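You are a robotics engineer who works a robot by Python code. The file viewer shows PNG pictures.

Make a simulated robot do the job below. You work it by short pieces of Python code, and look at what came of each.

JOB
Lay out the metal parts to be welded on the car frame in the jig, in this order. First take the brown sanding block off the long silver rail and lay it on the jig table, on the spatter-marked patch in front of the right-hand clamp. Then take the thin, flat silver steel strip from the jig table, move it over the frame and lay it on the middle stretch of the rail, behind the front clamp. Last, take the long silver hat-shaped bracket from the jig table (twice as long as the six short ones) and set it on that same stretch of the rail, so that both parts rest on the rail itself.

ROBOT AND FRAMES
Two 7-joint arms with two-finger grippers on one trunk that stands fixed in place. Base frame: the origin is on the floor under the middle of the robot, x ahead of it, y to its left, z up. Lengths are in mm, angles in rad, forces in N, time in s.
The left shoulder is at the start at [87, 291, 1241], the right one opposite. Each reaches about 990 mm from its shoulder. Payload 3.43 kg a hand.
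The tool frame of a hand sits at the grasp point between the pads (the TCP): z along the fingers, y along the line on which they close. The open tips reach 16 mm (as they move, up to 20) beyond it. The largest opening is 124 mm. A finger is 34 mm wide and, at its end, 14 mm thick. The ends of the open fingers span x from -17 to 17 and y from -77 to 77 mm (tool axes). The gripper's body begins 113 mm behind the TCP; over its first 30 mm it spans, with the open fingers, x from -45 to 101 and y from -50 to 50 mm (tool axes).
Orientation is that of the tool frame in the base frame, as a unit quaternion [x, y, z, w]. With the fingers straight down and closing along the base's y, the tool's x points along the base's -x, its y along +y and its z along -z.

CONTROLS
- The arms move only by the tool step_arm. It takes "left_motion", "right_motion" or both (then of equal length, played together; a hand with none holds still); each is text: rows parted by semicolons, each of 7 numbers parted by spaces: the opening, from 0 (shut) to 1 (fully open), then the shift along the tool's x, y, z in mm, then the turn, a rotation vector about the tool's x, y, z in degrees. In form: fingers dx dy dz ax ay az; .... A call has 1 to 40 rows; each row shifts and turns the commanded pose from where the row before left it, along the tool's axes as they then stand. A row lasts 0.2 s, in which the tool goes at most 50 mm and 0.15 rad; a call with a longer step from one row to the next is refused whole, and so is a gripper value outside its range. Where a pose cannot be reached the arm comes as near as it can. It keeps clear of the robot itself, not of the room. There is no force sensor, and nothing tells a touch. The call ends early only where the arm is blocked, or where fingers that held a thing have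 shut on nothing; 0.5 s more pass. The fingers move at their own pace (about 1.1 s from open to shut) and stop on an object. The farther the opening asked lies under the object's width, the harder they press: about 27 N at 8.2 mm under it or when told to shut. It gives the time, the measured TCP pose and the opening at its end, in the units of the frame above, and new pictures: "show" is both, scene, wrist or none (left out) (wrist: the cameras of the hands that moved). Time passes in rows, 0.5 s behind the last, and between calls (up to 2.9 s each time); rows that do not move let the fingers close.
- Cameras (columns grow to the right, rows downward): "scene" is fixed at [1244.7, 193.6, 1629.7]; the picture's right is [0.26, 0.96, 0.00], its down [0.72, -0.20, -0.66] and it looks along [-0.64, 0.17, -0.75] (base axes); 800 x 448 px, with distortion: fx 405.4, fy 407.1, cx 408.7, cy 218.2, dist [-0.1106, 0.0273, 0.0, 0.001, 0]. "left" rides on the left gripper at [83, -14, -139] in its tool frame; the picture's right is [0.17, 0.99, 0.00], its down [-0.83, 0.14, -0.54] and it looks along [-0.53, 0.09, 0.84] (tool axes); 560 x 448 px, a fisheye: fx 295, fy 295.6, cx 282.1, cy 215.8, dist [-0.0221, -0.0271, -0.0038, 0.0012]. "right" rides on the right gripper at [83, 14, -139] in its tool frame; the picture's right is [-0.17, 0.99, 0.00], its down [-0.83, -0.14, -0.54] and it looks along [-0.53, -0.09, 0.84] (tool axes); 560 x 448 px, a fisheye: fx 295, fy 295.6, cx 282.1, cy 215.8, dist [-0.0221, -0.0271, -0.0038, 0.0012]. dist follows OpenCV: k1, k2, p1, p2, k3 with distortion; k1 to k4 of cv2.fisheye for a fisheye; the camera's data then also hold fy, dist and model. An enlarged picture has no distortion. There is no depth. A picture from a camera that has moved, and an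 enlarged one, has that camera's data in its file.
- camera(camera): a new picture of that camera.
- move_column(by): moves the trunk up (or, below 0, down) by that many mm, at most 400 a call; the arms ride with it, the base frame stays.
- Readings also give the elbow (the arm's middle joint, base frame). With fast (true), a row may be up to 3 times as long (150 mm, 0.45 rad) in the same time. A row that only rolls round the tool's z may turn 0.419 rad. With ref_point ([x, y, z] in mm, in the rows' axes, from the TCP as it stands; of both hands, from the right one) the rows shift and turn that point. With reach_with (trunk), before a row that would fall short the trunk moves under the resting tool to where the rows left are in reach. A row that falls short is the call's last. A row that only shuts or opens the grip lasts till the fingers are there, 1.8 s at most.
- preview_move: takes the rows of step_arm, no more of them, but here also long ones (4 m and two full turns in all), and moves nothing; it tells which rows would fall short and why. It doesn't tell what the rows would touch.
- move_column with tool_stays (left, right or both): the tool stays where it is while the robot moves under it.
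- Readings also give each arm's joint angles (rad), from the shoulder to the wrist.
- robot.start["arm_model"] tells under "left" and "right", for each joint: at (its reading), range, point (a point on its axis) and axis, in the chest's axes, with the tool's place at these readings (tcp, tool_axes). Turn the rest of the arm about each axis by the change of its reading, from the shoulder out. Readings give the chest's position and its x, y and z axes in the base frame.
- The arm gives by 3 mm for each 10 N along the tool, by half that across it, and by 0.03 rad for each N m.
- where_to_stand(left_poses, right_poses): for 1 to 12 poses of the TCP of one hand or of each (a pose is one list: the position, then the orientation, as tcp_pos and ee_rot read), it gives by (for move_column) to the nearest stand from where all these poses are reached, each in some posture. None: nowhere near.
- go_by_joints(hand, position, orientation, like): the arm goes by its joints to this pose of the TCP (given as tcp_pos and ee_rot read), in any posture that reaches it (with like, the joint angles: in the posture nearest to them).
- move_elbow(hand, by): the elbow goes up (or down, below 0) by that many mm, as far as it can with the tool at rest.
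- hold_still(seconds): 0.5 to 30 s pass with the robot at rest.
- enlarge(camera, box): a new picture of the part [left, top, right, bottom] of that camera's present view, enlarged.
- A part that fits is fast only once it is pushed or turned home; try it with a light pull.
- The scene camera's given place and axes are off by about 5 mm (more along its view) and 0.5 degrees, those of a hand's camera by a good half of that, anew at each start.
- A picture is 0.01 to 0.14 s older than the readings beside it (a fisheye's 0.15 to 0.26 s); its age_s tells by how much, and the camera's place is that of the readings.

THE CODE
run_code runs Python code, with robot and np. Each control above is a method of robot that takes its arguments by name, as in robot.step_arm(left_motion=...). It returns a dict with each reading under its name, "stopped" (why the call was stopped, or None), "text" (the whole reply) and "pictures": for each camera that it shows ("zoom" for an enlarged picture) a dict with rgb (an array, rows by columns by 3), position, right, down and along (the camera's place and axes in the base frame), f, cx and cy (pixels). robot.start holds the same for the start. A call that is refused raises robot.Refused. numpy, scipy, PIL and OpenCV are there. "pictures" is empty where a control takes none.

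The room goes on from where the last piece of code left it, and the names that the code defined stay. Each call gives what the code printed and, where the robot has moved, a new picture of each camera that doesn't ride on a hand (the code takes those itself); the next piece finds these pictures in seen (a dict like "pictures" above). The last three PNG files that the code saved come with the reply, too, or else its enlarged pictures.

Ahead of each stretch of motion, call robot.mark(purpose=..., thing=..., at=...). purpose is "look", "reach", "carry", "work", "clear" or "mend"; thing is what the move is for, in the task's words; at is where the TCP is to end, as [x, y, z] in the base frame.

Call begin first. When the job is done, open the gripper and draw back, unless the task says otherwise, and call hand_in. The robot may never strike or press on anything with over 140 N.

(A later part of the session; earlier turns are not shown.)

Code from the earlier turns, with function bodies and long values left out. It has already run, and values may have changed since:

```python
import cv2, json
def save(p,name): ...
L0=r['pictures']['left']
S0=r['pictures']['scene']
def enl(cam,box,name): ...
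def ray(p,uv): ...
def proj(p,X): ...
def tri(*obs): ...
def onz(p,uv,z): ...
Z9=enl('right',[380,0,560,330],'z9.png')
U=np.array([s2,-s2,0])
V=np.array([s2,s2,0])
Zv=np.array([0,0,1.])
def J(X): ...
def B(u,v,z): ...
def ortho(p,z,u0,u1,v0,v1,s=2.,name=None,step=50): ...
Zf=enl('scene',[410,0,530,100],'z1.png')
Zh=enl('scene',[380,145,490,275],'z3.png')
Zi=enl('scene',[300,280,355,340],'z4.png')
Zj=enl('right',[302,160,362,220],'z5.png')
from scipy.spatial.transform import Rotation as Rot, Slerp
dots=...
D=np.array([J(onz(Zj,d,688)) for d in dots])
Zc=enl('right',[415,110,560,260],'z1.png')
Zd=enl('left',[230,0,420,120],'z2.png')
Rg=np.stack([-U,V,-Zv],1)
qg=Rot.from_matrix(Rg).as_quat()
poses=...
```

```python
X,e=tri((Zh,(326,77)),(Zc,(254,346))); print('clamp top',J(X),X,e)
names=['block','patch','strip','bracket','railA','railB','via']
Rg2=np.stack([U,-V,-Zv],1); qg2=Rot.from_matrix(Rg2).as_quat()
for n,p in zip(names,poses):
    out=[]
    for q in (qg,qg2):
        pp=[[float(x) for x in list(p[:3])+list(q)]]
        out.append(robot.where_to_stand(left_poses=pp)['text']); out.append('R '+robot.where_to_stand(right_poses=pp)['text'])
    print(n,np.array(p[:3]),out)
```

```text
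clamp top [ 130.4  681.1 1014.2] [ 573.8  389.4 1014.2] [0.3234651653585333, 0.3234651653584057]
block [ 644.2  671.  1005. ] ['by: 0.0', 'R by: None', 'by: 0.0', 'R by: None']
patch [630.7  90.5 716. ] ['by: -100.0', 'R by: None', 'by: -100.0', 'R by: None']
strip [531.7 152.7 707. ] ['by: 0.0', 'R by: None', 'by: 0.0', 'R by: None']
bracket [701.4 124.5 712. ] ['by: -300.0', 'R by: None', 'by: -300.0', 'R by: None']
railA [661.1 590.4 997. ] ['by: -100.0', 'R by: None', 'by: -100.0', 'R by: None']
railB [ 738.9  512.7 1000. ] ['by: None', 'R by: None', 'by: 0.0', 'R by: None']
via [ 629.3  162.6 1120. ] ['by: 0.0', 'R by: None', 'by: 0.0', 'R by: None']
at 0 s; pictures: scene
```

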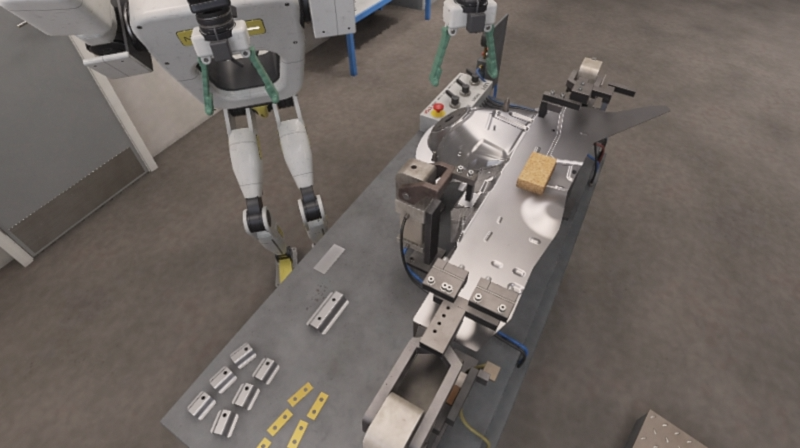

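```python
from scipy.optimize import least_squares
AM=robot.start['arm_model']
def fk(side,q,chest=None):
    m=AM[side]; R=np.eye(3); t=np.zeros(3); pts=[]
    for i in range(7):
        a=np.array(m['axis'][i]); a/=np.linalg.norm(a); p=np.array(m['point'][i])
        pts.append(R@p+t)
        Ri=Rot.from_rotvec(a*(q[i]-m['at'][i])).as_matrix()
        t=R@(p-Ri@p)+t; R=R@Ri
    tcp=R@np.array(m['tcp'])+t; Rt=R@np.array(m['tool_axes']).T
    pts=np.array(pts)
    if chest is not None:
        c,A=chest; return A@tcp+c,A@Rt,pts@A.T+c
    return tcp,Rt,pts
def chest_of(r): return np.array(r['chest position']),np.array(r['chest axes']).T
C0=chest_of(robot.start)
print(fk('left',robot.start['left_joint angles'],C0))
def ik(side,P,R,chest,q0,w=0.5):
    lo,hi=np.array(AM[side]['range']).T
    q0=np.clip(q0,lo+.021,hi-.021)
    def f(q):
        p,Rt,_=fk(side,q,chest)
        return np.r_[p-P,300*Rot.from_matrix(Rt@R.T).as_rotvec(),w*(q-q0)]
    s=least_squares(f,q0,bounds=(lo+.02,hi-.02),max_nfev=60)
    return s.x,np.linalg.norm(s.fun[:6])
np.set_printoptions(precision=2,suppress=True)
qs=np.array(robot.start['left_joint angles'])
for n,p in zip(names,poses):
    q,e=ik('left',np.array(p[:3]),Rg,C0,qs); print(n,q,round(e,1),fk('left',q,C0)[2][3])
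print(fk('left',np.zeros(7)))
```

```text
(array([ 473. ,  529.1, 1180.9]), array([[-1., -0., -0.],
       [-0.,  1., -0.],
       [ 0., -0., -1.]]), array([[  86. ,  216. , 1240.5],
       [  86. ,  290.9, 1240.5],
       [ 105.8,  373.8, 1318.3],
       [ 183.2,  559.9, 1499.9],
       [ 448.4,  482.1, 1486. ],
       [ 473.1,  529.1, 1425.8],
       [ 473.2,  529.1, 1370.8]]))
block [-0.47  2.54  0.03  0.94 -0.66  1.01  1.26] 0.0 [ 371.52  509.13 1381.73]
patch [-1.13  2.55  1.18  1.7  -0.83 -0.14  1.83] 143.1 [ 418.13  482.26 1193.87]
strip [-1.13  2.55  1.09  1.82 -0.89 -0.2   1.94] 79.4 [ 417.23  483.22 1191.47]
bracket [-1.13  2.55  1.18  1.56 -0.81 -0.09  1.72] 152.0 [ 418.19  482.2  1194.05]
railA [-0.47  2.55  0.29  1.06 -0.91  0.83  1.24] 0.0 [ 376.42  499.14 1386.73]
railB [-0.76  2.55  1.12  0.76 -1.45  0.36  0.94] 31.2 [ 412.62  482.88 1315.06]
via [-0.58  2.55  1.46  1.72 -1.45  0.36  1.95] 81.9 [ 390.09  480.4  1384.42]
(array([  19.95,  291.22, -984.89]), array([[-1., -0., -0.],
       [-0.,  1.,  0.],
       [ 0.,  0., -1.]]), array([[  20.  ,  216.1 ,    0.  ],
       [  20.  ,  291.  ,    0.  ],
       [  20.04,  291.07, -115.43],
       [  52.13,  291.09, -384.76],
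       [  20.  ,  291.11, -659.66],
       [  20.01,  291.09, -739.92],
       [  19.99,  291.14, -794.92]]))
at 0 s; pictures: none, as the robot has not moved
```

```python
import time
def wts(*ps,R=Rg):
    q=Rot.from_matrix(R).as_quat()
    return robot.where_to_stand(left_poses=[[float(x) for x in list(B(*p))+list(q)] for p in ps])['by']
t=time.time()
for u in (0,40,80,110,140): print(u,[wts((u,880,z)) for z in (997,1060)],wts((u,880,997),(408,584,712)),time.time()-t)
print(wts((-19,930,1005),(408,584,712)),wts((268,484,707),(408,584,712)))
```

```text
0 [-100.0, 0.0] -200.0 0.15120530128479004
40 [-100.0, 0.0] -100.0 0.2995469570159912
80 [-100.0, 0.0] -100.0 0.4544520378112793
110 [-100.0, 0.0] -100.0 0.6052610874176025
140 [-100.0, 0.0] -100.0 0.7573261260986328
-200.0 -300.0
at 0 s; pictures: scene
```

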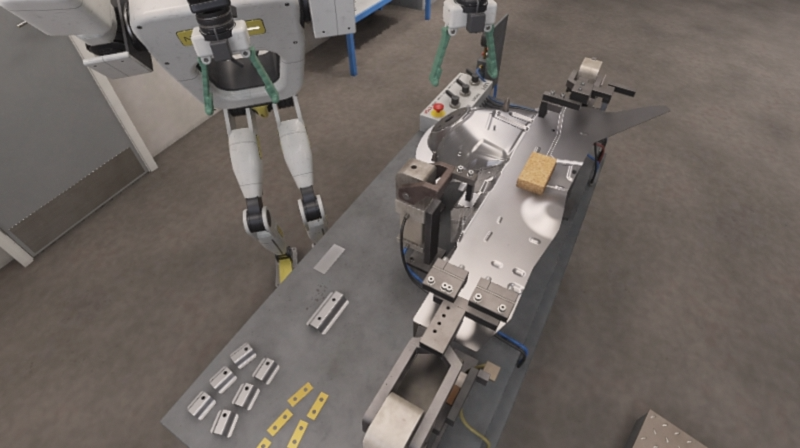

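```python
rng=np.random.default_rng(0)
lo,hi=np.array(AM['left']['range']).T
for n,p in zip(names,poses):
    print(n)
    sols=[]
    for k in range(25):
        q,e=ik('left',np.array(p[:3]),Rg,C0,rng.uniform(lo,hi))
        if e<1: sols.append(q)
    sols.sort(key=lambda q:q[0])
    for q in sols[::max(1,len(sols)//7)]: print('  ',q,fk('left',q,C0)[2][3].round())
```

```text
block
   [-0.6   2.49  0.36  0.73 -1.14  0.91  0.85] [ 383.  515. 1344.]
   [-0.46  2.55 -0.01  0.96 -0.59  1.02  1.32] [ 371.  507. 1386.]
   [-0.46  2.55 -0.01  0.96 -0.59  1.02  1.32] [ 371.  507. 1386.]
   [ 2.07  0.71  0.22  0.05 -1.45 -1.76 -0.06] [ 375.  547. 1260.]
   [ 2.08  0.49 -0.17  0.05  1.45 -1.76 -2.71] [ 430.  466. 1260.]
   [ 2.08  0.49 -0.17  0.05  1.45 -1.76 -2.71] [ 430.  466. 1260.]
   [2.47 0.48 2.3  0.67 1.22 0.89 2.74] [ 403.  490. 1335.]
   [2.51 0.46 2.35 0.76 1.09 0.92 2.62] [ 403.  483. 1349.]
   [2.54 0.46 2.38 0.81 1.01 0.95 2.54] [ 402.  480. 1357.]
patch
   [ 1.06 -0.18 -0.33  1.22  0.07 -1.76 -0.48] [298. 213. 927.]
   [ 1.64  0.06 -1.24  0.84 -1.45 -0.53  1.45] [ 435.  283. 1076.]
   [ 1.64  0.06 -1.24  0.84 -1.45 -0.53  1.45] [ 435.  283. 1076.]
   [ 1.75  0.07 -1.53  0.9  -1.35 -0.29  1.57] [ 447.  287. 1105.]
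   [ 1.79  0.07 -1.64  0.92 -1.3  -0.2   1.62] [ 452.  286. 1117.]
   [ 1.84  0.07 -1.76  0.95 -1.25 -0.11  1.68] [ 456.  285. 1131.]
   [ 1.87  0.06 -1.84  0.97 -1.2  -0.04  1.72] [ 459.  283. 1141.]
   [ 1.94  0.04 -2.    1.01 -1.11  0.07  1.81] [ 463.  277. 1160.]
   [ 2.13 -0.08 -2.48  1.14 -0.71  0.35  2.16] [ 468.  240. 1221.]
strip
   [ 0.75 -0.14 -0.16  1.65 -0.32 -1.89 -0.3 ] [196. 234. 875.]
   [ 0.75 -0.1  -0.22  1.65 -0.17 -1.89 -0.38] [197. 244. 874.]
   [ 0.75 -0.17 -0.09  1.64 -0.47 -1.9  -0.21] [197. 222. 877.]
   [ 0.78 -0.03 -0.37  1.65  0.17 -1.89 -0.59] [204. 267. 874.]
   [ 1.62  0.37 -1.46  1.48 -1.45 -0.45  1.84] [ 414.  400. 1069.]
   [ 1.62  0.37 -1.46  1.48 -1.45 -0.45  1.84] [ 414.  400. 1069.]
   [ 1.62  0.37 -1.46  1.48 -1.45 -0.45  1.84] [ 414.  400. 1069.]
   [ 1.72  0.37 -1.63  1.5  -1.34 -0.35  1.89] [ 428.  400. 1098.]
   [ 1.81  0.36 -1.77  1.52 -1.25 -0.27  1.94] [ 438.  396. 1122.]
   [ 1.91  0.33 -1.95  1.55 -1.12 -0.18  2.  ] [ 450.  386. 1155.]
bracket
   [ 1.26 -0.17 -0.18  0.87 -0.11 -1.61 -0.43] [359. 221. 977.]
   [ 1.31 -0.25 -0.23  0.75  0.68 -1.55 -1.12] [367. 189. 996.]
   [ 1.36 -0.12 -0.16  0.7  -0.77 -1.52  0.18] [ 387.  241. 1004.]
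   [ 1.53 -0.38  0.2   0.39  1.12 -1.15 -1.66] [ 403.  154. 1068.]
   [ 1.61 -0.07 -0.57  0.34 -1.14 -1.06  0.66] [ 434.  246. 1079.]
   [ 1.74 -0.14 -0.89  0.1  -1.17 -0.72  0.74] [ 445.  213. 1120.]
   [ 1.75 -0.16 -0.91  0.05 -1.15 -0.69  0.72] [ 445.  205. 1126.]
railA
   [-0.54  2.49  0.51  0.97 -1.15  0.73  1.05] [ 379.  510. 1364.]
   [-0.47  2.55  0.29  1.06 -0.9   0.83  1.24] [ 376.  499. 1387.]
   [2.38 0.22 1.95 0.79 1.45 0.49 2.93] [ 444.  406. 1328.]
   [2.38 0.22 1.95 0.79 1.45 0.49 2.93] [ 444.  406. 1328.]
   [2.38 0.22 1.95 0.79 1.45 0.49 2.93] [ 444.  406. 1328.]
   [ 2.46  0.7  -2.24  0.79 -1.45  0.49  0.82] [ 385.  519. 1328.]
   [ 2.46  0.7  -2.24  0.8  -1.45  0.49  0.82] [ 385.  519. 1328.]
   [2.66 0.29 2.55 1.13 0.61 0.9  2.3 ] [ 411.  419. 1406.]
railB
   [ 1.94  0.37  0.46  0.3  -1.27 -1.99  0.02] [ 439.  445. 1209.]
   [ 1.95  0.27 -0.36  0.3   1.27 -1.99 -2.24] [ 460.  384. 1209.]
   [2.4  0.29 2.55 0.56 1.14 1.02 2.98] [ 442.  417. 1318.]
   [2.4  0.29 2.55 0.56 1.14 1.02 2.98] [ 442.  417. 1318.]
   [2.4  0.29 2.55 0.56 1.14 1.02 2.98] [ 442.  417. 1318.]
   [2.4  0.29 2.55 0.56 1.14 1.02 2.98] [ 442.  417. 1318.]
via
   [ 2.7   0.23 -1.99  1.35 -1.45  0.61  1.82] [ 411.  350. 1440.]
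   [ 2.7   0.23 -1.99  1.35 -1.45  0.61  1.82] [ 411.  350. 1440.]
   [ 2.7   0.23 -1.99  1.35 -1.45  0.61  1.82] [ 411.  350. 1440.]
   [ 2.75  0.21 -2.09  1.38 -1.34  0.68  1.86] [ 402.  345. 1455.]
   [ 2.92  0.12 -2.43  1.48 -0.92  0.86  2.08] [ 369.  316. 1502.]
at 0 s; pictures: none, as the robot has not moved
```

```python
from scipy.optimize import minimize
def best(P,R,chest,q0,side='left'):
    lo,hi=np.array(AM[side]['range']).T
    q0,e=ik(side,P,R,chest,np.array(q0,float))
    def eq(x):
        p,Rt,_=fk(side,x[:7],chest); return np.r_[(p-P)/300,Rot.from_matrix(Rt@R.T).as_rotvec()]
    s=minimize(lambda x:-x[7],np.r_[q0,0],method='SLSQP',constraints=[{'type':'eq','fun':eq},{'type':'ineq','fun':lambda x:np.r_[x[:7]-lo-x[7],hi-x[:7]-x[7]]}],options={'maxiter':100})
    return s.x[:7],s.x[7],np.linalg.norm(eq(s.x))*300
qF=np.array([2.5,0.6,-2.3,1.0,-1.2,0.5,1.1])
for p in [(-19,930,1090),(-19,930,1005),(-19,930,1060),(100,800,1085),(200,650,1085),(300,550,1080),(350,520,900),(382,510,716),(268,484,707),(408,584,712),(408,584,780),(20,885,997),(50,885,997),(100,885,997),(130,885,997),(160,885,997),(160,875,997),(160,885,1080)]:
    q,m,e=best(B(*p),Rg,C0,qF); print(p,q,round(m,2),round(e,1),fk('left',q,C0)[2][3].round())
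```

```text
(-19, 930, 1090) [ 2.59  0.53 -3.02  0.56 -1.23  1.21  0.72] -0.46 0.0 [ 397.  482. 1366.]
(-19, 930, 1005) [ 2.39  0.61 -2.59  0.43 -1.42  0.87  0.55] -0.03 0.0 [ 406.  497. 1305.]
(-19, 930, 1060) [ 2.52  0.56 -2.88  0.52 -1.32  1.09  0.64] -0.31 0.0 [ 401.  489. 1344.]
(100, 800, 1085) [ 2.8   0.65 -2.45  1.25 -1.35  0.63  1.22] 0.11 0.0 [ 347.  508. 1424.]
(200, 650, 1085) [ 2.8   0.56 -2.22  1.63 -1.3   0.56  1.74] 0.16 0.0 [ 360.  473. 1443.]
(300, 550, 1080) [ 2.74  0.31 -2.1   1.59 -1.24  0.59  2.01] 0.23 0.0 [ 399.  380. 1448.]
(350, 520, 900) [ 2.41  0.16 -2.16  1.49 -1.06  0.34  2.11] 0.41 0.0 [ 458.  328. 1337.]
(382, 510, 716) [ 1.98  0.02 -2.1   1.04 -1.04  0.14  1.88] 0.42 0.0 [ 466.  272. 1173.]
(268, 484, 707) [ 2.    0.29 -2.1   1.57 -1.01 -0.11  2.07] 0.46 0.0 [ 459.  373. 1182.]
(408, 584, 712) [ 1.92 -0.12 -2.29  0.55 -1.    0.45  1.66] 0.28 0.0 [ 454.  220. 1149.]
(408, 584, 780) [ 2.07 -0.03 -2.17  0.78 -1.09  0.38  1.7 ] 0.37 0.0 [ 469.  254. 1205.]
(20, 885, 997) [ 2.57  0.75 -2.43  0.95 -1.33  0.57  0.91] 0.14 0.0 [ 362.  538. 1348.]
(50, 885, 997) [ 2.53  0.68 -2.42  0.88 -1.32  0.61  0.92] 0.14 0.0 [ 382.  516. 1344.]
(100, 885, 997) [ 2.45  0.53 -2.44  0.69 -1.34  0.71  0.9 ] 0.13 0.0 [ 417.  468. 1329.]
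(130, 885, 997) [ 2.35  0.39 -2.52  0.45 -1.39  0.86  0.81] 0.04 0.0 [ 444.  421. 1302.]
(160, 885, 997) [ 2.37  0.32 -2.73  0.48 -1.18  1.05  1.02] -0.17 0.0 [ 451.  401. 1305.]
(160, 875, 997) [ 2.36  0.34 -2.59  0.47 -1.32  0.93  0.91] -0.02 0.0 [ 450.  403. 1304.]
(160, 885, 1080) [ 2.53  0.28 -2.98  0.57 -1.03  1.27  1.16] -0.42 0.0 [ 439.  392. 1361.]
at 0 s; pictures: none, as the robot has not moved
```

```python
def simj(qa,qb,chest=C0,pr=True):
    Pa=fk('left',qa,chest)[0];Pb=fk('left',qb,chest)[0]; d=Pb-Pa
    mx=0;mz=1e9
    for t in np.linspace(0,1,11):
        P,R,pts=fk('left',qa+(qb-qa)*t,chest)
        s=np.clip((P-Pa)@d/max(d@d,1e-6),0,1); dev=np.linalg.norm(P-Pa-s*d); mx=max(mx,dev); mz=min(mz,P[2])
        if pr: print(round(t,1),P.round(),round(dev),'tilt',round(np.degrees(np.arccos(np.clip(-R[2,2],-1,1)))),'elbow',pts[3].round())
    return mx,mz
def tiltR(aV=0,aU=0,yaw=0):
    return Rot.from_rotvec(np.radians(aV)*V).as_matrix()@Rot.from_rotvec(np.radians(aU)*U).as_matrix()@Rot.from_rotvec(np.radians(yaw)*Zv).as_matrix()@Rg
for aV,aU in [(-10,0),(10,0),(20,0),(0,5),(0,10)]:
    R=tiltR(aV,aU); print(aV,aU,J(R[:,2]))
    for z in (1005,1060,1120):
        q,m,e=best(B(-19,930,z),R,C0,qF); print('  ',z,q,round(m,2),round(e,1))
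qb,m,e=best(B(-19,860,1120),tiltR(0,8),C0,qF); print(qb,m)
simj(qs,qb)
qa,m,e=best(B(-19,900,1100),Rg,C0,qs); print(qa,m)
qb,m,e=best(B(350,520,1080),Rg,C0,qF); print(qb,m)
simj(qa,qb)
```

```text
-10 0 [ 0.17 -0.   -0.98]
   1005 [ 2.5   0.81 -2.41  0.67 -1.31  0.73  0.66] 0.16 0.0
   1060 [ 2.52  0.69 -2.55  0.46 -1.45  0.92  0.49] 0.02 0.0
   1120 [ 2.67  0.62 -2.92  0.56 -1.26  1.21  0.66] -0.36 0.0
10 0 [-0.17  0.   -0.98]
   1005 [ 2.39  0.48 -2.97  0.49 -1.25  1.09  0.75] -0.4 0.0
   1060 [ 2.5   0.44 -3.16  0.56 -1.15  1.23  0.82] -0.59 0.0
   1120 [ 2.44  0.38 -3.49  0.34 -1.18  1.63  0.7 ] -0.93 0.0
20 0 [-0.34 -0.   -0.94]
   1005 [ 2.36  0.36 -3.27  0.53 -1.05  1.25  0.97] -0.71 0.0
   1060 [ 2.45  0.33 -3.41  0.59 -0.96  1.35  1.02] -0.84 0.0
   1120 [ 2.55  0.29 -3.55  0.62 -0.78  1.46  1.13] -0.99 0.0
0 5 [ 0.    0.09 -1.  ]
   1005 [ 2.55  0.78 -2.42  0.82 -1.32  0.52  0.78] 0.15 0.0
   1060 [ 2.62  0.72 -2.5   0.73 -1.4   0.62  0.7 ] 0.07 0.0
   1120 [ 2.61  0.57 -2.71  0.47 -1.52  0.89  0.5 ] -0.15 0.0
0 10 [-0.    0.17 -0.98]
   1005 [ 2.61  0.88 -2.37  1.02 -1.27  0.34  0.9 ] 0.2 0.0
   1060 [ 2.71  0.82 -2.44  0.97 -1.34  0.42  0.85] 0.13 0.0
   1120 [ 2.78  0.73 -2.52  0.85 -1.42  0.54  0.76] 0.05 0.0
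[ 2.96  0.87 -2.48  1.26 -1.45  0.43  0.99] 0.01122535918734661
0.0 [ 473.  529. 1181.] 0 tilt 0 elbow [ 183.  560. 1500.]
0.1 [ 432.  611. 1173.] 90 tilt 8 elbow [ 114.  603. 1467.]
0.2 [ 399.  657. 1131.] 152 tilt 15 elbow [  69.  636. 1412.]
0.3 [ 387.  667. 1070.] 189 tilt 23 elbow [  53.  660. 1348.]
0.4 [ 401.  647. 1010.] 206 tilt 29 elbow [  68.  674. 1289.]
0.5 [433. 608. 966.] 212 tilt 33 elbow [ 107.  676. 1247.]
0.6 [473. 567. 944.] 214 tilt 33 elbow [ 161.  670. 1231.]
0.7 [514. 539. 946.] 205 tilt 29 elbow [ 217.  654. 1244.]
0.8 [551. 536. 972.] 174 tilt 21 elbow [ 262.  632. 1285.]
0.9 [ 582.  565. 1028.] 109 tilt 9 elbow [ 285.  604. 1348.]
1.0 [ 595.  622. 1120.] 0 tilt 8 elbow [ 281.  571. 1421.]
[-0.42  2.51  0.39  0.76 -1.41  0.89  0.69] 0.05426559107857343
[ 2.72  0.16 -2.1   1.46 -1.22  0.64  2.04] 0.24758843401908007
0.0 [ 623.  650. 1100.] 0 tilt 0 elbow [ 364.  508. 1398.]
0.1 [ 511.  779. 1140.] 175 tilt 6 elbow [ 264.  581. 1423.]
0.2 [ 404.  835. 1091.] 287 tilt 13 elbow [ 172.  635. 1392.]
0.3 [356. 813. 987.] 332 tilt 23 elbow [ 118.  668. 1319.]
0.4 [382. 722. 885.] 331 tilt 36 elbow [ 117.  676. 1231.]
0.5 [457. 584. 832.] 312 tilt 48 elbow [ 168.  659. 1159.]
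0.6 [536. 427. 842.] 263 tilt 54 elbow [ 254.  621. 1131.]
0.7 [586. 283. 895.] 193 tilt 53 elbow [ 347.  563. 1157.]
0.8 [601. 176. 959.] 124 tilt 42 elbow [ 416.  492. 1232.]
0.9 [ 604.  121. 1017.] 64 tilt 24 elbow [ 440.  410. 1338.]
1.0 [ 615.  120. 1080.] 0 tilt 0 elbow [ 411.  325. 1446.]
at 0 s; pictures: none, as the robot has not moved
```

```python
Zo=enl('scene',[475,185,585,260],'z1.png')
Zp=enl('left',[235,235,365,345],'z2.png')
Zq=enl('right',[470,215,560,305],'z3.png')
```

```text
z1.png (448, 800, 3) {'position': [1244.7, 193.6, 1629.7], 'right': [0.2643, 0.9645, 0.0], 'down': [0.723, -0.1981, -0.6618], 'along': [-0.6383, 0.1749, -0.7497], 'f': 2381.0, 'cx': -323.7, 'cy': 198.2, 'age_s': 0.02}
z2.png (560, 560, 3) {'position': [390.3, 515.5, 1321.7], 'right': [-0.1664, 0.9861, -0.0004], 'down': [0.8304, 0.1404, 0.5392], 'along': [0.5317, 0.0895, -0.8422], 'f': 1152.8, 'cx': 199.7, 'cy': -37.8, 'age_s': 0.234}
z3.png (560, 560, 3) {'position': [347.5, 58.6, 1313.8], 'right': [0.1644, 0.9864, 0.0003], 'down': [0.8294, -0.1383, 0.5412], 'along': [0.5339, -0.0887, -0.8409], 'f': 608.2, 'cx': -459.0, 'cy': 117.9, 'age_s': 0.198}
at 0 s; pictures: z1.png, z2.png, z3.png
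```

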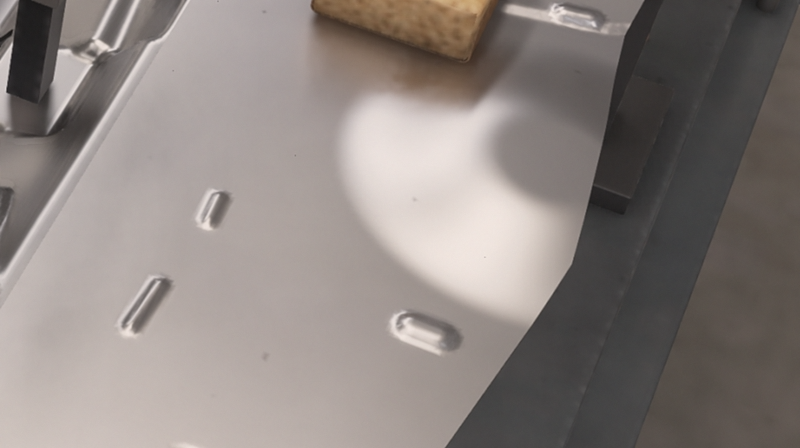

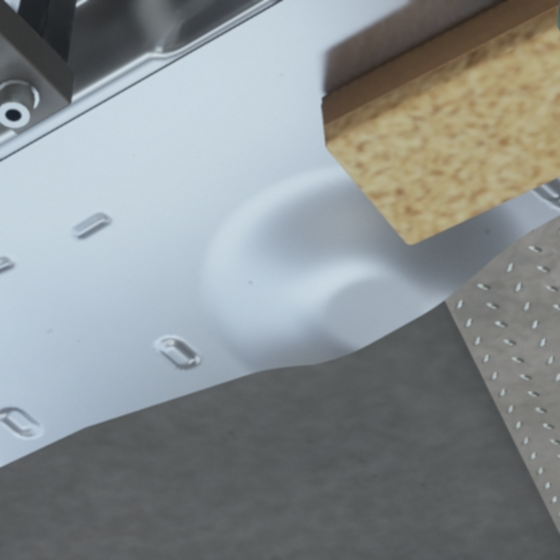

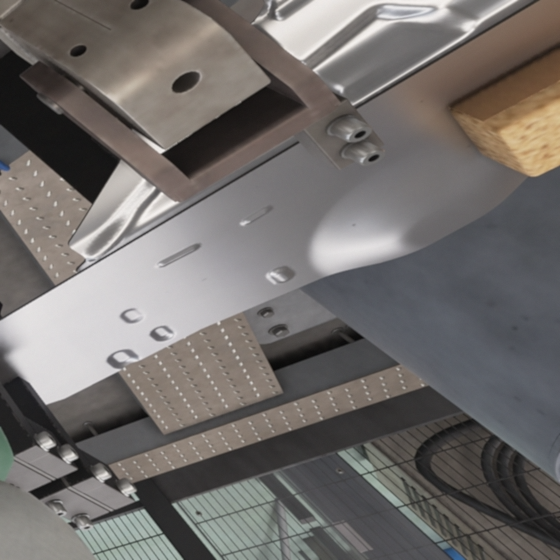

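```python
for k,obs in {'speck dome':[(Zo,(414,200)),(Zp,(250,283)),(Zq,(354,226))],'speck flat':[(Zo,(265,356)),(Zp,(50,330))],'rib':[(Zo,(213,209)),(Zp,(92,226)),(Zq,(256,216))],'pin':[(Zd,(118,299)),(Zc,(366,20))],'tower':[(Zd,(286,126)),(Z9,(528,171))]}.items():
    X,e=tri(*obs); print(k,J(X),X,np.round(e,1))
for uv in [(563,66),(505,120)]:
    o,d=ray(Zf,uv)
    print([ (J(o+d*((u-o@U)/(d@U))).round(),(o+d*((u-o@U)/(d@U))).round()) for u in (-400,-500,-600)])
print('table corner',J(onz(S0,(162,421),688)))
Zr=enl('left',[450,40,560,240],'z1.png')
Zs=enl('scene',[530,50,640,130],'z2.png')
```

```text
speck dome [110.92 964.42 978.11] [760.38 603.51 978.11] [2.1 4.8 4.9]
speck flat [206.5  942.79 976.84] [812.67 520.64 976.84] [2.1 2.1]
rib [147.85 901.5  974.13] [742.   532.91 974.13] [2.2 4.7 4.6]
pin [-84.79 624.04 886.28] [381.31 501.22 886.28] [2.3 2.3]
tower [-189.51  617.07  930.75] [302.33 570.34 930.75] [2.3 2.3]
[(array([-400.,  687., 1183.]), array([ 203.,  769., 1183.])), (array([-500.,  658., 1144.]), array([ 112.,  819., 1144.])), (array([-600.,  629., 1104.]), array([  21.,  869., 1104.]))]
[(array([-400.,  654., 1142.]), array([ 180.,  745., 1142.])), (array([-500.,  622., 1099.]), array([  86.,  793., 1099.])), (array([-600.,  590., 1056.]), array([  -7.,  842., 1056.]))]
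table corner [824.7  422.21 688.  ]
z1.png (560, 560, 3) {'position': [390.3, 515.5, 1321.7], 'right': [-0.1664, 0.9861, -0.0004], 'down': [0.8304, 0.1404, 0.5392], 'along': [0.5317, 0.0895, -0.8422], 'f': 245.8, 'cx': 32.7, 'cy': 526.9, 'age_s': 0.234}
z2.png (448, 800, 3) {'position': [1244.7, 193.6, 1629.7], 'right': [0.2643, 0.9645, 0.0], 'down': [0.723, -0.1981, -0.6618], 'along': [-0.6383, 0.1749, -0.7497], 'f': 2077.0, 'cx': -539.2, 'cy': 904.5, 'age_s': 0.02}
at 0 s; pictures: z1.png, z2.png
```

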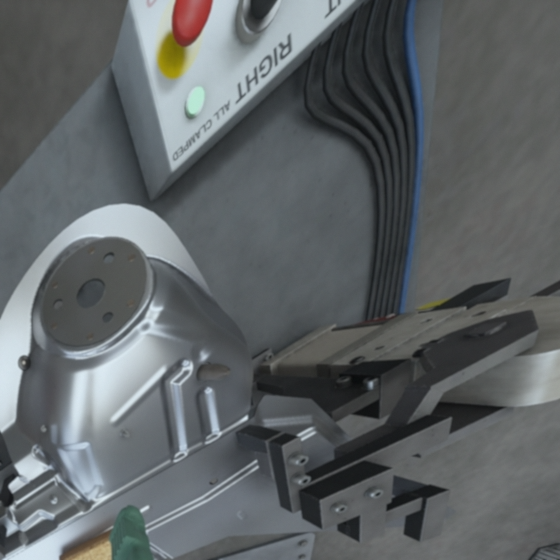

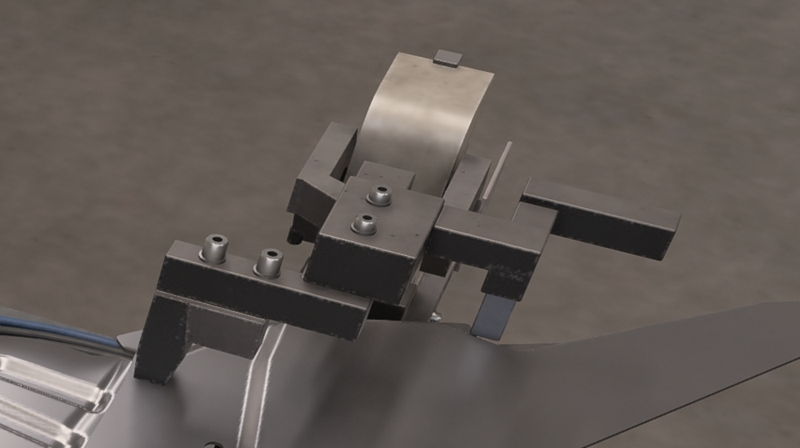

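```python
for a,b in [((216,238),(303,460)),((271,252),(305,480)),((382,190),(377,493)),((368,217),(341,509))]:
    X,e=tri((Zs,a),(Zr,b)); print(J(X),X,np.round(e,1))
# vectorised fk
def fkv(Q,chest=C0,side='left'):
    m=AM[side]; n=len(Q); R=np.tile(np.eye(3),(n,1,1)); t=np.zeros((n,3)); pts=[]
    for i in range(7):
        a=np.array(m['axis'][i]); a/=np.linalg.norm(a); p=np.array(m['point'][i])
        pts.append(R@p+t)
        K=np.array([[0,-a[2],a[1]],[a[2],0,-a[0]],[-a[1],a[0],0]]); th=(Q[:,i]-m['at'][i])[:,None,None]
        Ri=np.eye(3)+np.sin(th)*K+(1-np.cos(th))*(K@K)
        t=np.einsum('nij,nj->ni',R,p-Ri@p)+t; R=R@Ri
    c,A=chest
    return (R@np.array(m['tcp'])+t)@A.T+c, A@R@np.array(m['tool_axes']).T, np.stack(pts,1)@A.T+c
HP=np.array([[sx*17,sy*77,18] for sx in(-1,1) for sy in (-1,1)]+[[101,sy*50,-113] for sy in(-1,1)]+[[-45,sy*55,-113] for sy in(-1,1)])
def seg(qa,qb,n=15):
    Q=qa+np.linspace(0,1,n)[:,None]*(qb-qa); P,R,pts=fkv(Q)
    d=P[-1]-P[0]; s=np.clip((P-P[0])@d/max(d@d,1e-6),0,1); dev=np.linalg.norm(P-P[0]-s[:,None]*d,axis=1)
    H=P[:,None]+np.einsum('nij,kj->nki',R,HP)
    rot=np.arccos(np.clip((np.einsum('nij,nij->n',R[1:],R[:-1])-1)/2,-1,1)).sum()
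    return dict(dev=dev.max(),sink=min(P[0,2],P[-1,2])-P[:,2].min(),low=H[...,2].min(),L=np.linalg.norm(np.diff(P,axis=0),axis=1).sum(),rot=rot,P=P,R=R,H=H)
qE,m,e=best(B(-45,900,1110),tiltR(-15,0),C0,qF); print(qE,m)
def cost(qm):
    c=0
    for a,b in ((qs,qm),(qm,qE)):
        s=seg(a,b); c+=s['L']+150*s['rot']+100*np.abs(b-a).max()+20*max(0,s['dev']-160)+20*max(0,s['sink']-30)+20*max(0,1085-s['low'])
    return c
res=[]
for k in range(8):
    x0=np.clip((qs+qE)/2+rng.normal(0,.4,7),lo+.1,hi-.1)
    s=minimize(cost,x0,method='Nelder-Mead',bounds=list(zip(lo+.08,hi-.08)),options={'maxfev':1200,'adaptive':True}); res.append((s.fun,s.x))
res.sort(key=lambda r:r[0])
for f,x in res: print(round(f),x)
qm=res[0][1]; simj(qs,qm); simj(qm,qE)
```

```text
[-279.65  877.8  1058.79] [ 422.96  818.44 1058.79] [0.8 0.8]
[-279.42  905.79 1059.02] [ 442.91  838.07 1059.02] [1.1 1.1]
[-323.47  943.49 1082.24] [ 438.42  895.88 1082.24] [0.8 0.8]
[-291.12  943.66 1083.39] [ 461.42  873.12 1083.39] [1.1 1.1]
[ 2.83  0.89 -2.52  0.86 -1.42  0.76  0.64] 0.04269332907312597
1271 [ 2.89  1.57 -1.73  1.22 -1.39  0.49  0.88]
1271 [ 2.89  1.57 -1.74  1.22 -1.38  0.51  0.86]
1286 [ 2.8   1.52 -1.64  1.19 -1.39  0.42  0.71]
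1287 [ 2.88  1.62 -1.71  1.2  -1.39  0.46  0.66]
1294 [ 2.89  1.57 -1.72  1.22 -1.34  0.37  1.17]
1299 [ 2.74  1.49 -1.62  1.11 -1.37  0.51  0.61]
1325 [ 2.85  1.52 -1.92  1.06 -1.22  1.01  0.9 ]
1362 [ 2.76  1.42 -1.93  0.98 -1.2   1.21  0.61]
0.0 [ 473.  529. 1181.] 0 tilt 0 elbow [ 183.  560. 1500.]
0.1 [ 451.  597. 1215.] 54 tilt 9 elbow [ 115.  584. 1490.]
0.2 [ 423.  654. 1229.] 102 tilt 17 elbow [  58.  606. 1461.]
0.3 [ 400.  697. 1223.] 137 tilt 25 elbow [  17.  626. 1420.]
0.4 [ 390.  725. 1203.] 157 tilt 33 elbow [  -6.  642. 1372.]
0.5 [ 396.  740. 1180.] 160 tilt 40 elbow [ -11.  655. 1325.]
0.6 [ 418.  742. 1160.] 147 tilt 46 elbow [   1.  665. 1284.]
0.7 [ 451.  736. 1151.] 122 tilt 50 elbow [  26.  672. 1255.]
0.8 [ 490.  726. 1157.] 87 tilt 54 elbow [  56.  676. 1241.]
0.9 [ 527.  716. 1179.] 45 tilt 57 elbow [  87.  677. 1243.]
1.0 [ 556.  710. 1216.] 0 tilt 58 elbow [ 112.  676. 1259.]
0.0 [ 556.  710. 1216.] 0 tilt 58 elbow [ 112.  676. 1259.]
0.1 [ 570.  696. 1198.] 8 tilt 54 elbow [ 132.  673. 1274.]
0.2 [ 581.  683. 1180.] 14 tilt 50 elbow [ 152.  668. 1290.]
0.3 [ 590.  674. 1164.] 16 tilt 45 elbow [ 172.  662. 1304.]
0.4 [ 596.  666. 1149.] 17 tilt 41 elbow [ 191.  654. 1319.]
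0.5 [ 600.  661. 1135.] 16 tilt 37 elbow [ 210.  645. 1332.]
0.6 [ 602.  659. 1124.] 14 tilt 32 elbow [ 228.  634. 1345.]
0.7 [ 603.  658. 1116.] 11 tilt 28 elbow [ 246.  622. 1357.]
0.8 [ 604.  660. 1111.] 8 tilt 24 elbow [ 263.  609. 1369.]
0.9 [ 604.  664. 1109.] 5 tilt 19 elbow [ 280.  595. 1379.]
1.0 [ 605.  668. 1110.] 0 tilt 15 elbow [ 295.  579. 1389.]
at 0 s; pictures: none, as the robot has not moved
```

```python
RB=tiltR(-12,0); PE=B(-40,890,1095)
qE,m,e=best(PE,RB,C0,qF); print(qE,m)
def clampd(H):
    j=np.stack([H@U,H@V,H[...,2]],-1)
    d=np.maximum(0,np.maximum(np.array([-520,850,0])-j,j-np.array([-260,1100,1085])))
    return np.linalg.norm(d,axis=-1).min()
def cost(qm):
    c=0
    for a,b in ((qs,qm),(qm,qE)):
        s=seg(a,b); c+=s['L']+150*s['rot']+100*np.abs(b-a).max()+20*max(0,s['dev']-165)+20*max(0,s['sink']-25)+20*max(0,1090-s['low'])+20*max(0,70-clampd(s['H']))
    return c
res=[]
for k in range(8):
    x0=np.clip(qm+rng.normal(0,.15,7),lo+.13,hi-.13)
    s=minimize(cost,x0,method='Nelder-Mead',bounds=list(zip(lo+.12,hi-.12)),options={'maxfev':1500,'adaptive':True}); res.append((s.fun,s.x))
res.sort(key=lambda r:r[0])
for f,x in res: print(round(f),x)
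qm=res[0][1]
for a,b in ((qs,qm),(qm,qE)):
    s=seg(a,b,41); print({k:round(s[k],1) for k in ('dev','sink','low','L','rot')},clampd(s['H']))
simj(qs,qm); simj(qm,qE)
```

```text
[ 2.84  0.91 -2.51  0.96 -1.41  0.69  0.73] 0.05974900843253144
1685 [ 2.85  1.63 -1.6   1.24 -1.35  0.46  0.68]
1686 [ 2.85  1.64 -1.6   1.25 -1.35  0.46  0.67]
1687 [ 2.85  1.62 -1.57  1.27 -1.35  0.45  0.87]
1693 [ 2.79  1.6  -1.57  1.17 -1.35  0.51  0.61]
1694 [ 2.85  1.59 -1.58  1.33 -1.31  0.44  0.92]
1699 [ 2.76  1.58 -1.54  1.12 -1.35  0.52  0.61]
1706 [ 2.81  1.52 -1.57  1.28 -1.35  0.63  0.92]
1707 [ 2.85  1.41 -1.68  1.48 -1.34  0.58  1.46]
{'dev': np.float64(146.9), 'sink': np.float64(0.0), 'low': np.float64(1154.5), 'L': np.float64(439.2), 'rot': np.float64(1.5)} 69.5489815292605
{'dev': np.float64(31.7), 'sink': np.float64(0.0), 'low': np.float64(1073.5), 'L': np.float64(205.2), 'rot': np.float64(0.9)} 105.17144937593476
0.0 [ 473.  529. 1181.] 0 tilt 0 elbow [ 183.  560. 1500.]
0.1 [ 454.  594. 1219.] 44 tilt 9 elbow [ 116.  583. 1492.]
0.2 [ 429.  650. 1238.] 86 tilt 18 elbow [  59.  603. 1465.]
0.3 [ 407.  694. 1240.] 119 tilt 27 elbow [  16.  622. 1426.]
0.4 [ 395.  726. 1228.] 140 tilt 34 elbow [ -10.  638. 1380.]
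0.5 [ 398.  746. 1210.] 147 tilt 41 elbow [ -18.  651. 1333.]
0.6 [ 416.  754. 1194.] 139 tilt 48 elbow [ -10.  661. 1292.]
0.7 [ 445.  754. 1187.] 117 tilt 53 elbow [  10.  669. 1260.]
0.8 [ 481.  747. 1193.] 85 tilt 58 elbow [  38.  674. 1241.]
0.9 [ 517.  739. 1215.] 45 tilt 61 elbow [  68.  677. 1237.]
1.0 [ 547.  733. 1250.] 0 tilt 64 elbow [  94.  677. 1247.]
0.0 [ 547.  733. 1250.] 0 tilt 64 elbow [  94.  677. 1247.]
0.1 [ 568.  711. 1228.] 14 tilt 59 elbow [ 117.  675. 1263.]
0.2 [ 584.  693. 1205.] 24 tilt 54 elbow [ 139.  671. 1279.]
0.3 [ 596.  677. 1183.] 30 tilt 49 elbow [ 160.  666. 1295.]
0.4 [ 603.  664. 1162.] 32 tilt 44 elbow [ 181.  659. 1310.]
0.5 [ 608.  655. 1143.] 31 tilt 39 elbow [ 201.  650. 1324.]
0.6 [ 610.  649. 1127.] 27 tilt 33 elbow [ 221.  639. 1338.]
0.7 [ 609.  647. 1113.] 21 tilt 28 elbow [ 240.  627. 1352.]
0.8 [ 608.  648. 1103.] 14 tilt 23 elbow [ 258.  614. 1364.]
0.9 [ 605.  651. 1097.] 7 tilt 17 elbow [ 275.  599. 1377.]
1.0 [ 601.  658. 1095.] 0 tilt 12 elbow [ 291.  583. 1388.]
at 0 s; pictures: none, as the robot has not moved
```

```python
RE=tiltR(-12,6); PE=B(-34,900,1080)
qE,m,e=best(PE,RE,C0,qF); print(qE,m)
s=seg(qm,qE,41); print({k:round(s[k],1) for k in ('dev','sink','low')},clampd(s['H']))
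def fl(a): return [float(x) for x in a]
ST=dict(robot.start)
def upd(r):
    global ST
    ST={**ST,**{k:v for k,v in r.items() if k!='pictures'}}; print(r['text']); print('jig',J(ST['left_tcp_pos'])); return r
Pm,Rm,_=fk('left',qm,C0)
robot.mark(purpose='reach',thing='brown sanding block',at=fl(B(-19,930,1007)))
r=upd(robot.go_by_joints(hand='left',position=fl(Pm),orientation=fl(Rot.from_matrix(Rm).as_quat()),like=fl(qm)))
qn=np.array(r['left_joint angles']); s=seg(qn,qE,41); print({k:round(s[k],1) for k in ('dev','sink','low')},clampd(s['H']))
if s['low']>1040 and s['dev']<100 and clampd(s['H'])>50 and not r['stopped']:
    r=upd(robot.go_by_joints(hand='left',position=fl(PE),orientation=fl(Rot.from_matrix(RE).as_quat()),like=fl(qE)))
    L1=robot.camera(camera='left')['pictures']['left']; save(L1,'l1.png')
```

```text
[ 2.85  1.01 -2.39  1.12 -1.35  0.47  0.85] 0.1207000378950445
{'dev': np.float64(32.4), 'sink': np.float64(0.0), 'low': np.float64(1051.1)} 106.88062175288471
clock: 7.4
left_tcp_pos: [546.3, 732.1, 1250.7]
left_ee_rot: [0.291, 0.796, -0.018, 0.53]
left_finger_gap: 124.3
left_joint angles: [2.426, 1.637, -1.22, 1.265, -1.3, 0.492, 0.71]
left_elbow: [89.3, 676.5, 1251.6]
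right_tcp_pos: [431.2, 43.6, 1175.6]
right_ee_rot: [0.0, 1.0, -0.001, 0.001]
right_finger_gap: 124.0
right_joint angles: [2.89, -0.045, -1.679, 1.67, -1.325, 0.756, -2.943]
right_elbow: [360.6, -240.7, 1504.7]
trunk travel left (down, up): [-397.0, 194.0]
chest position: [69.0, -0.1, 1250.5]
chest axes: [[0.8567, 0.0, -0.5158], [0.0, 1.0, 0.0], [0.5158, 0.0, 0.8567]]
jig [-131.38  903.97 1250.7 ]
{'dev': np.float64(41.0), 'sink': np.float64(1.5), 'low': np.float64(1049.8)} 96.50923233550058
clock: 10.6
left_tcp_pos: [611.6, 659.9, 1078.9]
left_ee_rot: [0.376, 0.919, 0.008, 0.116]
left_finger_gap: 124.3
left_joint angles: [2.836, 1.018, -2.356, 1.112, -1.365, 0.456, 0.836]
left_elbow: [267.9, 607.2, 1368.6]
right_tcp_pos: [431.0, 43.8, 1175.7]
right_ee_rot: [0.0, 1.0, -0.001, 0.001]
right_finger_gap: 124.0
right_joint angles: [2.89, -0.045, -1.676, 1.669, -1.33, 0.756, -2.944]
right_elbow: [359.8, -244.4, 1507.0]
trunk travel left (down, up): [-396.0, 195.0]
chest position: [70.2, -0.7, 1250.6]
chest axes: [[0.8564, -0.0001, -0.5162], [0.0001, 1.0, -0.0001], [0.5162, 0.0001, 0.8564]]
jig [ -34.15  899.09 1078.9 ]
at 11 s; pictures: scene, l1.png
```

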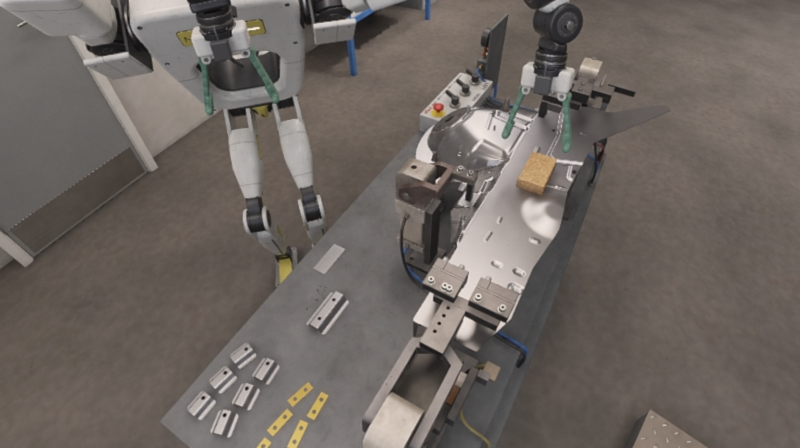

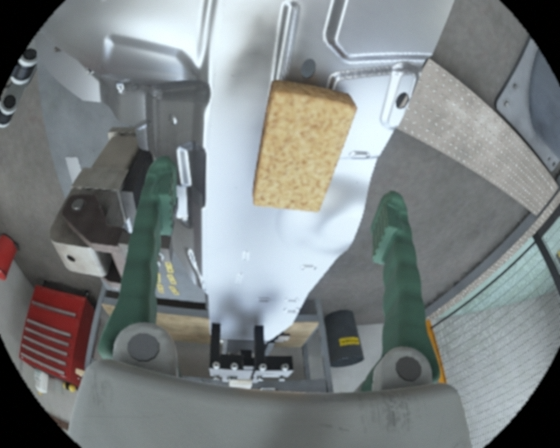

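```python
L1z=enl('left',[190,55,400,290],'z1.png')
ortho(L1z,1005.5,-130,90,850,1020,4,'o1.png',step=20)
def cur(side='left'):
    return np.array(ST[side+'_tcp_pos'],float),Rot.from_quat(ST[side+'_ee_rot']).as_matrix()
def rows_from(P,R,seq):
    out=[]
    for P2,R2,g in seq:
        d=R.T@(P2-P); a=np.degrees(Rot.from_matrix(R.T@R2).as_rotvec())
        out.append('%.4f %.2f %.2f %.2f %.3f %.3f %.3f'%(g,*d,*a)); P,R=P2,R2
    return '; '.join(out)
P,R=cur()
seq=[(B(-19,930,1007),RB,.7),(B(-10,915,1060),RB,.7),(B(130,720,1100),RB,.7),(B(330,540,1050),RB,.7),(B(382,510,718),RB,.7),(B(300,490,790),Rg,.7),(B(268,484,707),Rg,.7),(B(280,520,1050),Rg,.7),(B(130,800,1090),Rg,.7),(B(130,875,1030),Rg,.7),(B(130,875,997),Rg,.7)]
print(robot.preview_move(left_motion=rows_from(P,R,seq))['text'])
```

```text
z1.png (560, 560, 3) {'position': [515.1, 717.4, 1195.6], 'right': [0.5647, 0.8227, 0.065], 'down': [0.5518, -0.4349, 0.7115], 'along': [0.6136, -0.366, -0.6996], 'f': 599.4, 'cx': 244.4, 'cy': 395.8, 'age_s': 0.214}
every row is in reach
at 11 s; pictures: scene, z1.png, o1.png
```

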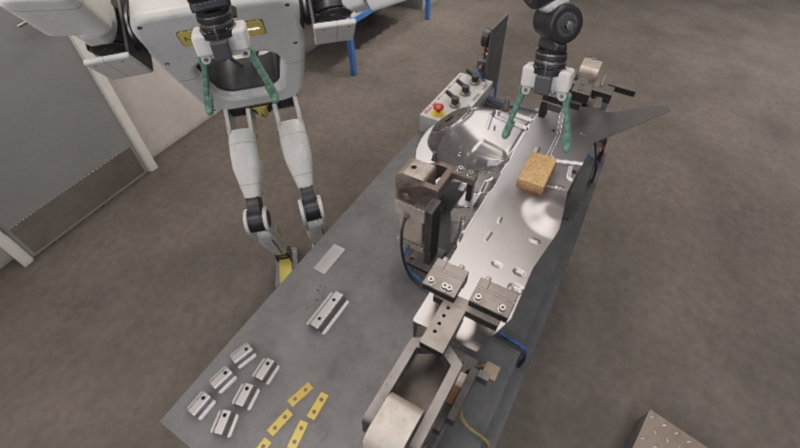

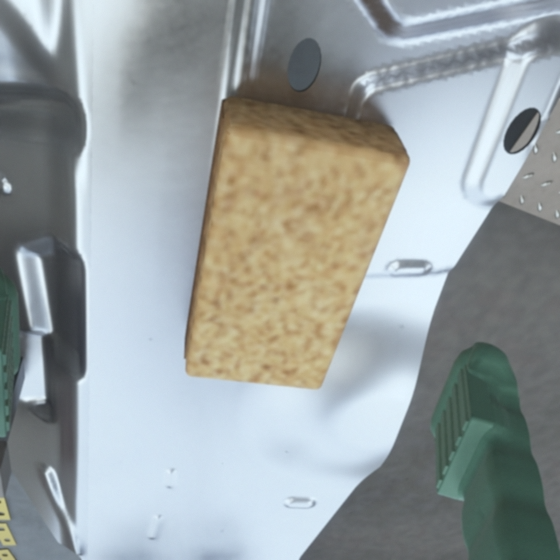

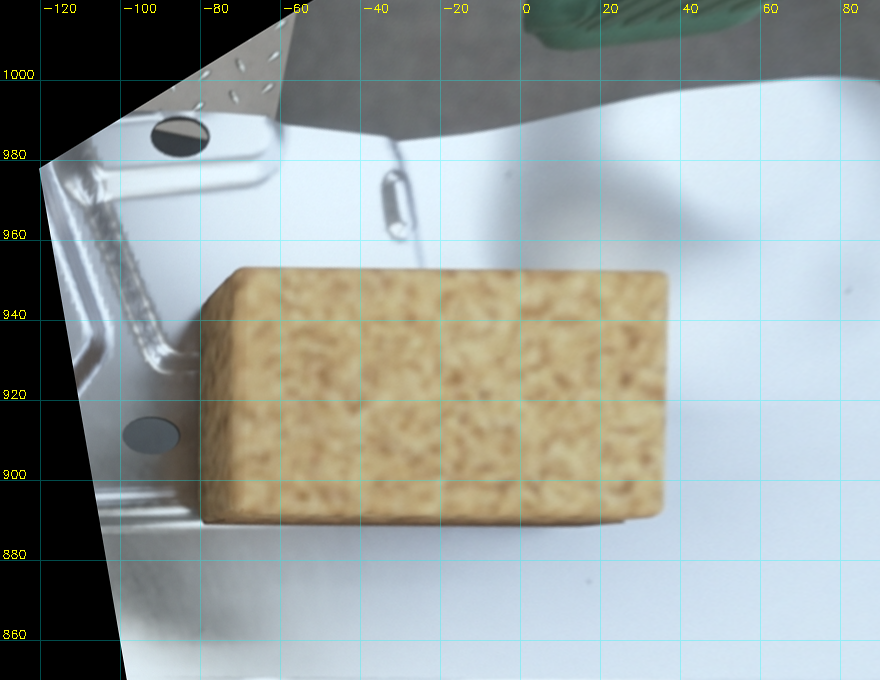

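```python
def blob(p,uv,r=5):
    g=cv2.GaussianBlur(p['rgb'].astype(np.float32).mean(2),(0,0),0.8); x,y=int(round(uv[0])),int(round(uv[1]))
    bg=cv2.GaussianBlur(g,(0,0),r)
    w=(bg-g)[y-r:y+r+1,x-r:x+r+1]; w=np.maximum(0,w-0.5*w.max()); yy,xx=np.mgrid[y-r:y+r+1,x-r:x+r+1]
    return (float((w*xx).sum()/w.sum()),float((w*yy).sum()/w.sum()))
L1a=enl('left',[215,170,365,300],'z1.png')
L1b=enl('left',[40,130,150,280],'z2.png')
S1z=enl('scene',[490,70,600,160],'z3.png')
```

```text
z1.png (560, 560, 3) {'position': [515.1, 717.4, 1195.6], 'right': [0.5647, 0.8227, 0.065], 'down': [0.5518, -0.4349, 0.7115], 'along': [0.6136, -0.366, -0.6996], 'f': 1041.8, 'cx': 248.9, 'cy': 206.0, 'age_s': 0.214}
z2.png (560, 560, 3) {'position': [515.1, 717.4, 1195.6], 'right': [0.5647, 0.8227, 0.065], 'down': [0.5518, -0.4349, 0.7115], 'along': [0.6136, -0.366, -0.6996], 'f': 763.7, 'cx': 922.6, 'cy': 323.8, 'age_s': 0.214}
z3.png (448, 800, 3) {'position': [1244.7, 193.6, 1629.7], 'right': [0.2643, 0.9645, 0.0], 'down': [0.723, -0.1981, -0.6618], 'along': [-0.6383, 0.1749, -0.7497], 'f': 1912.3, 'cx': -261.4, 'cy': 723.0, 'age_s': 0.034}
at 11 s; pictures: z1.png, z2.png, z3.png
```

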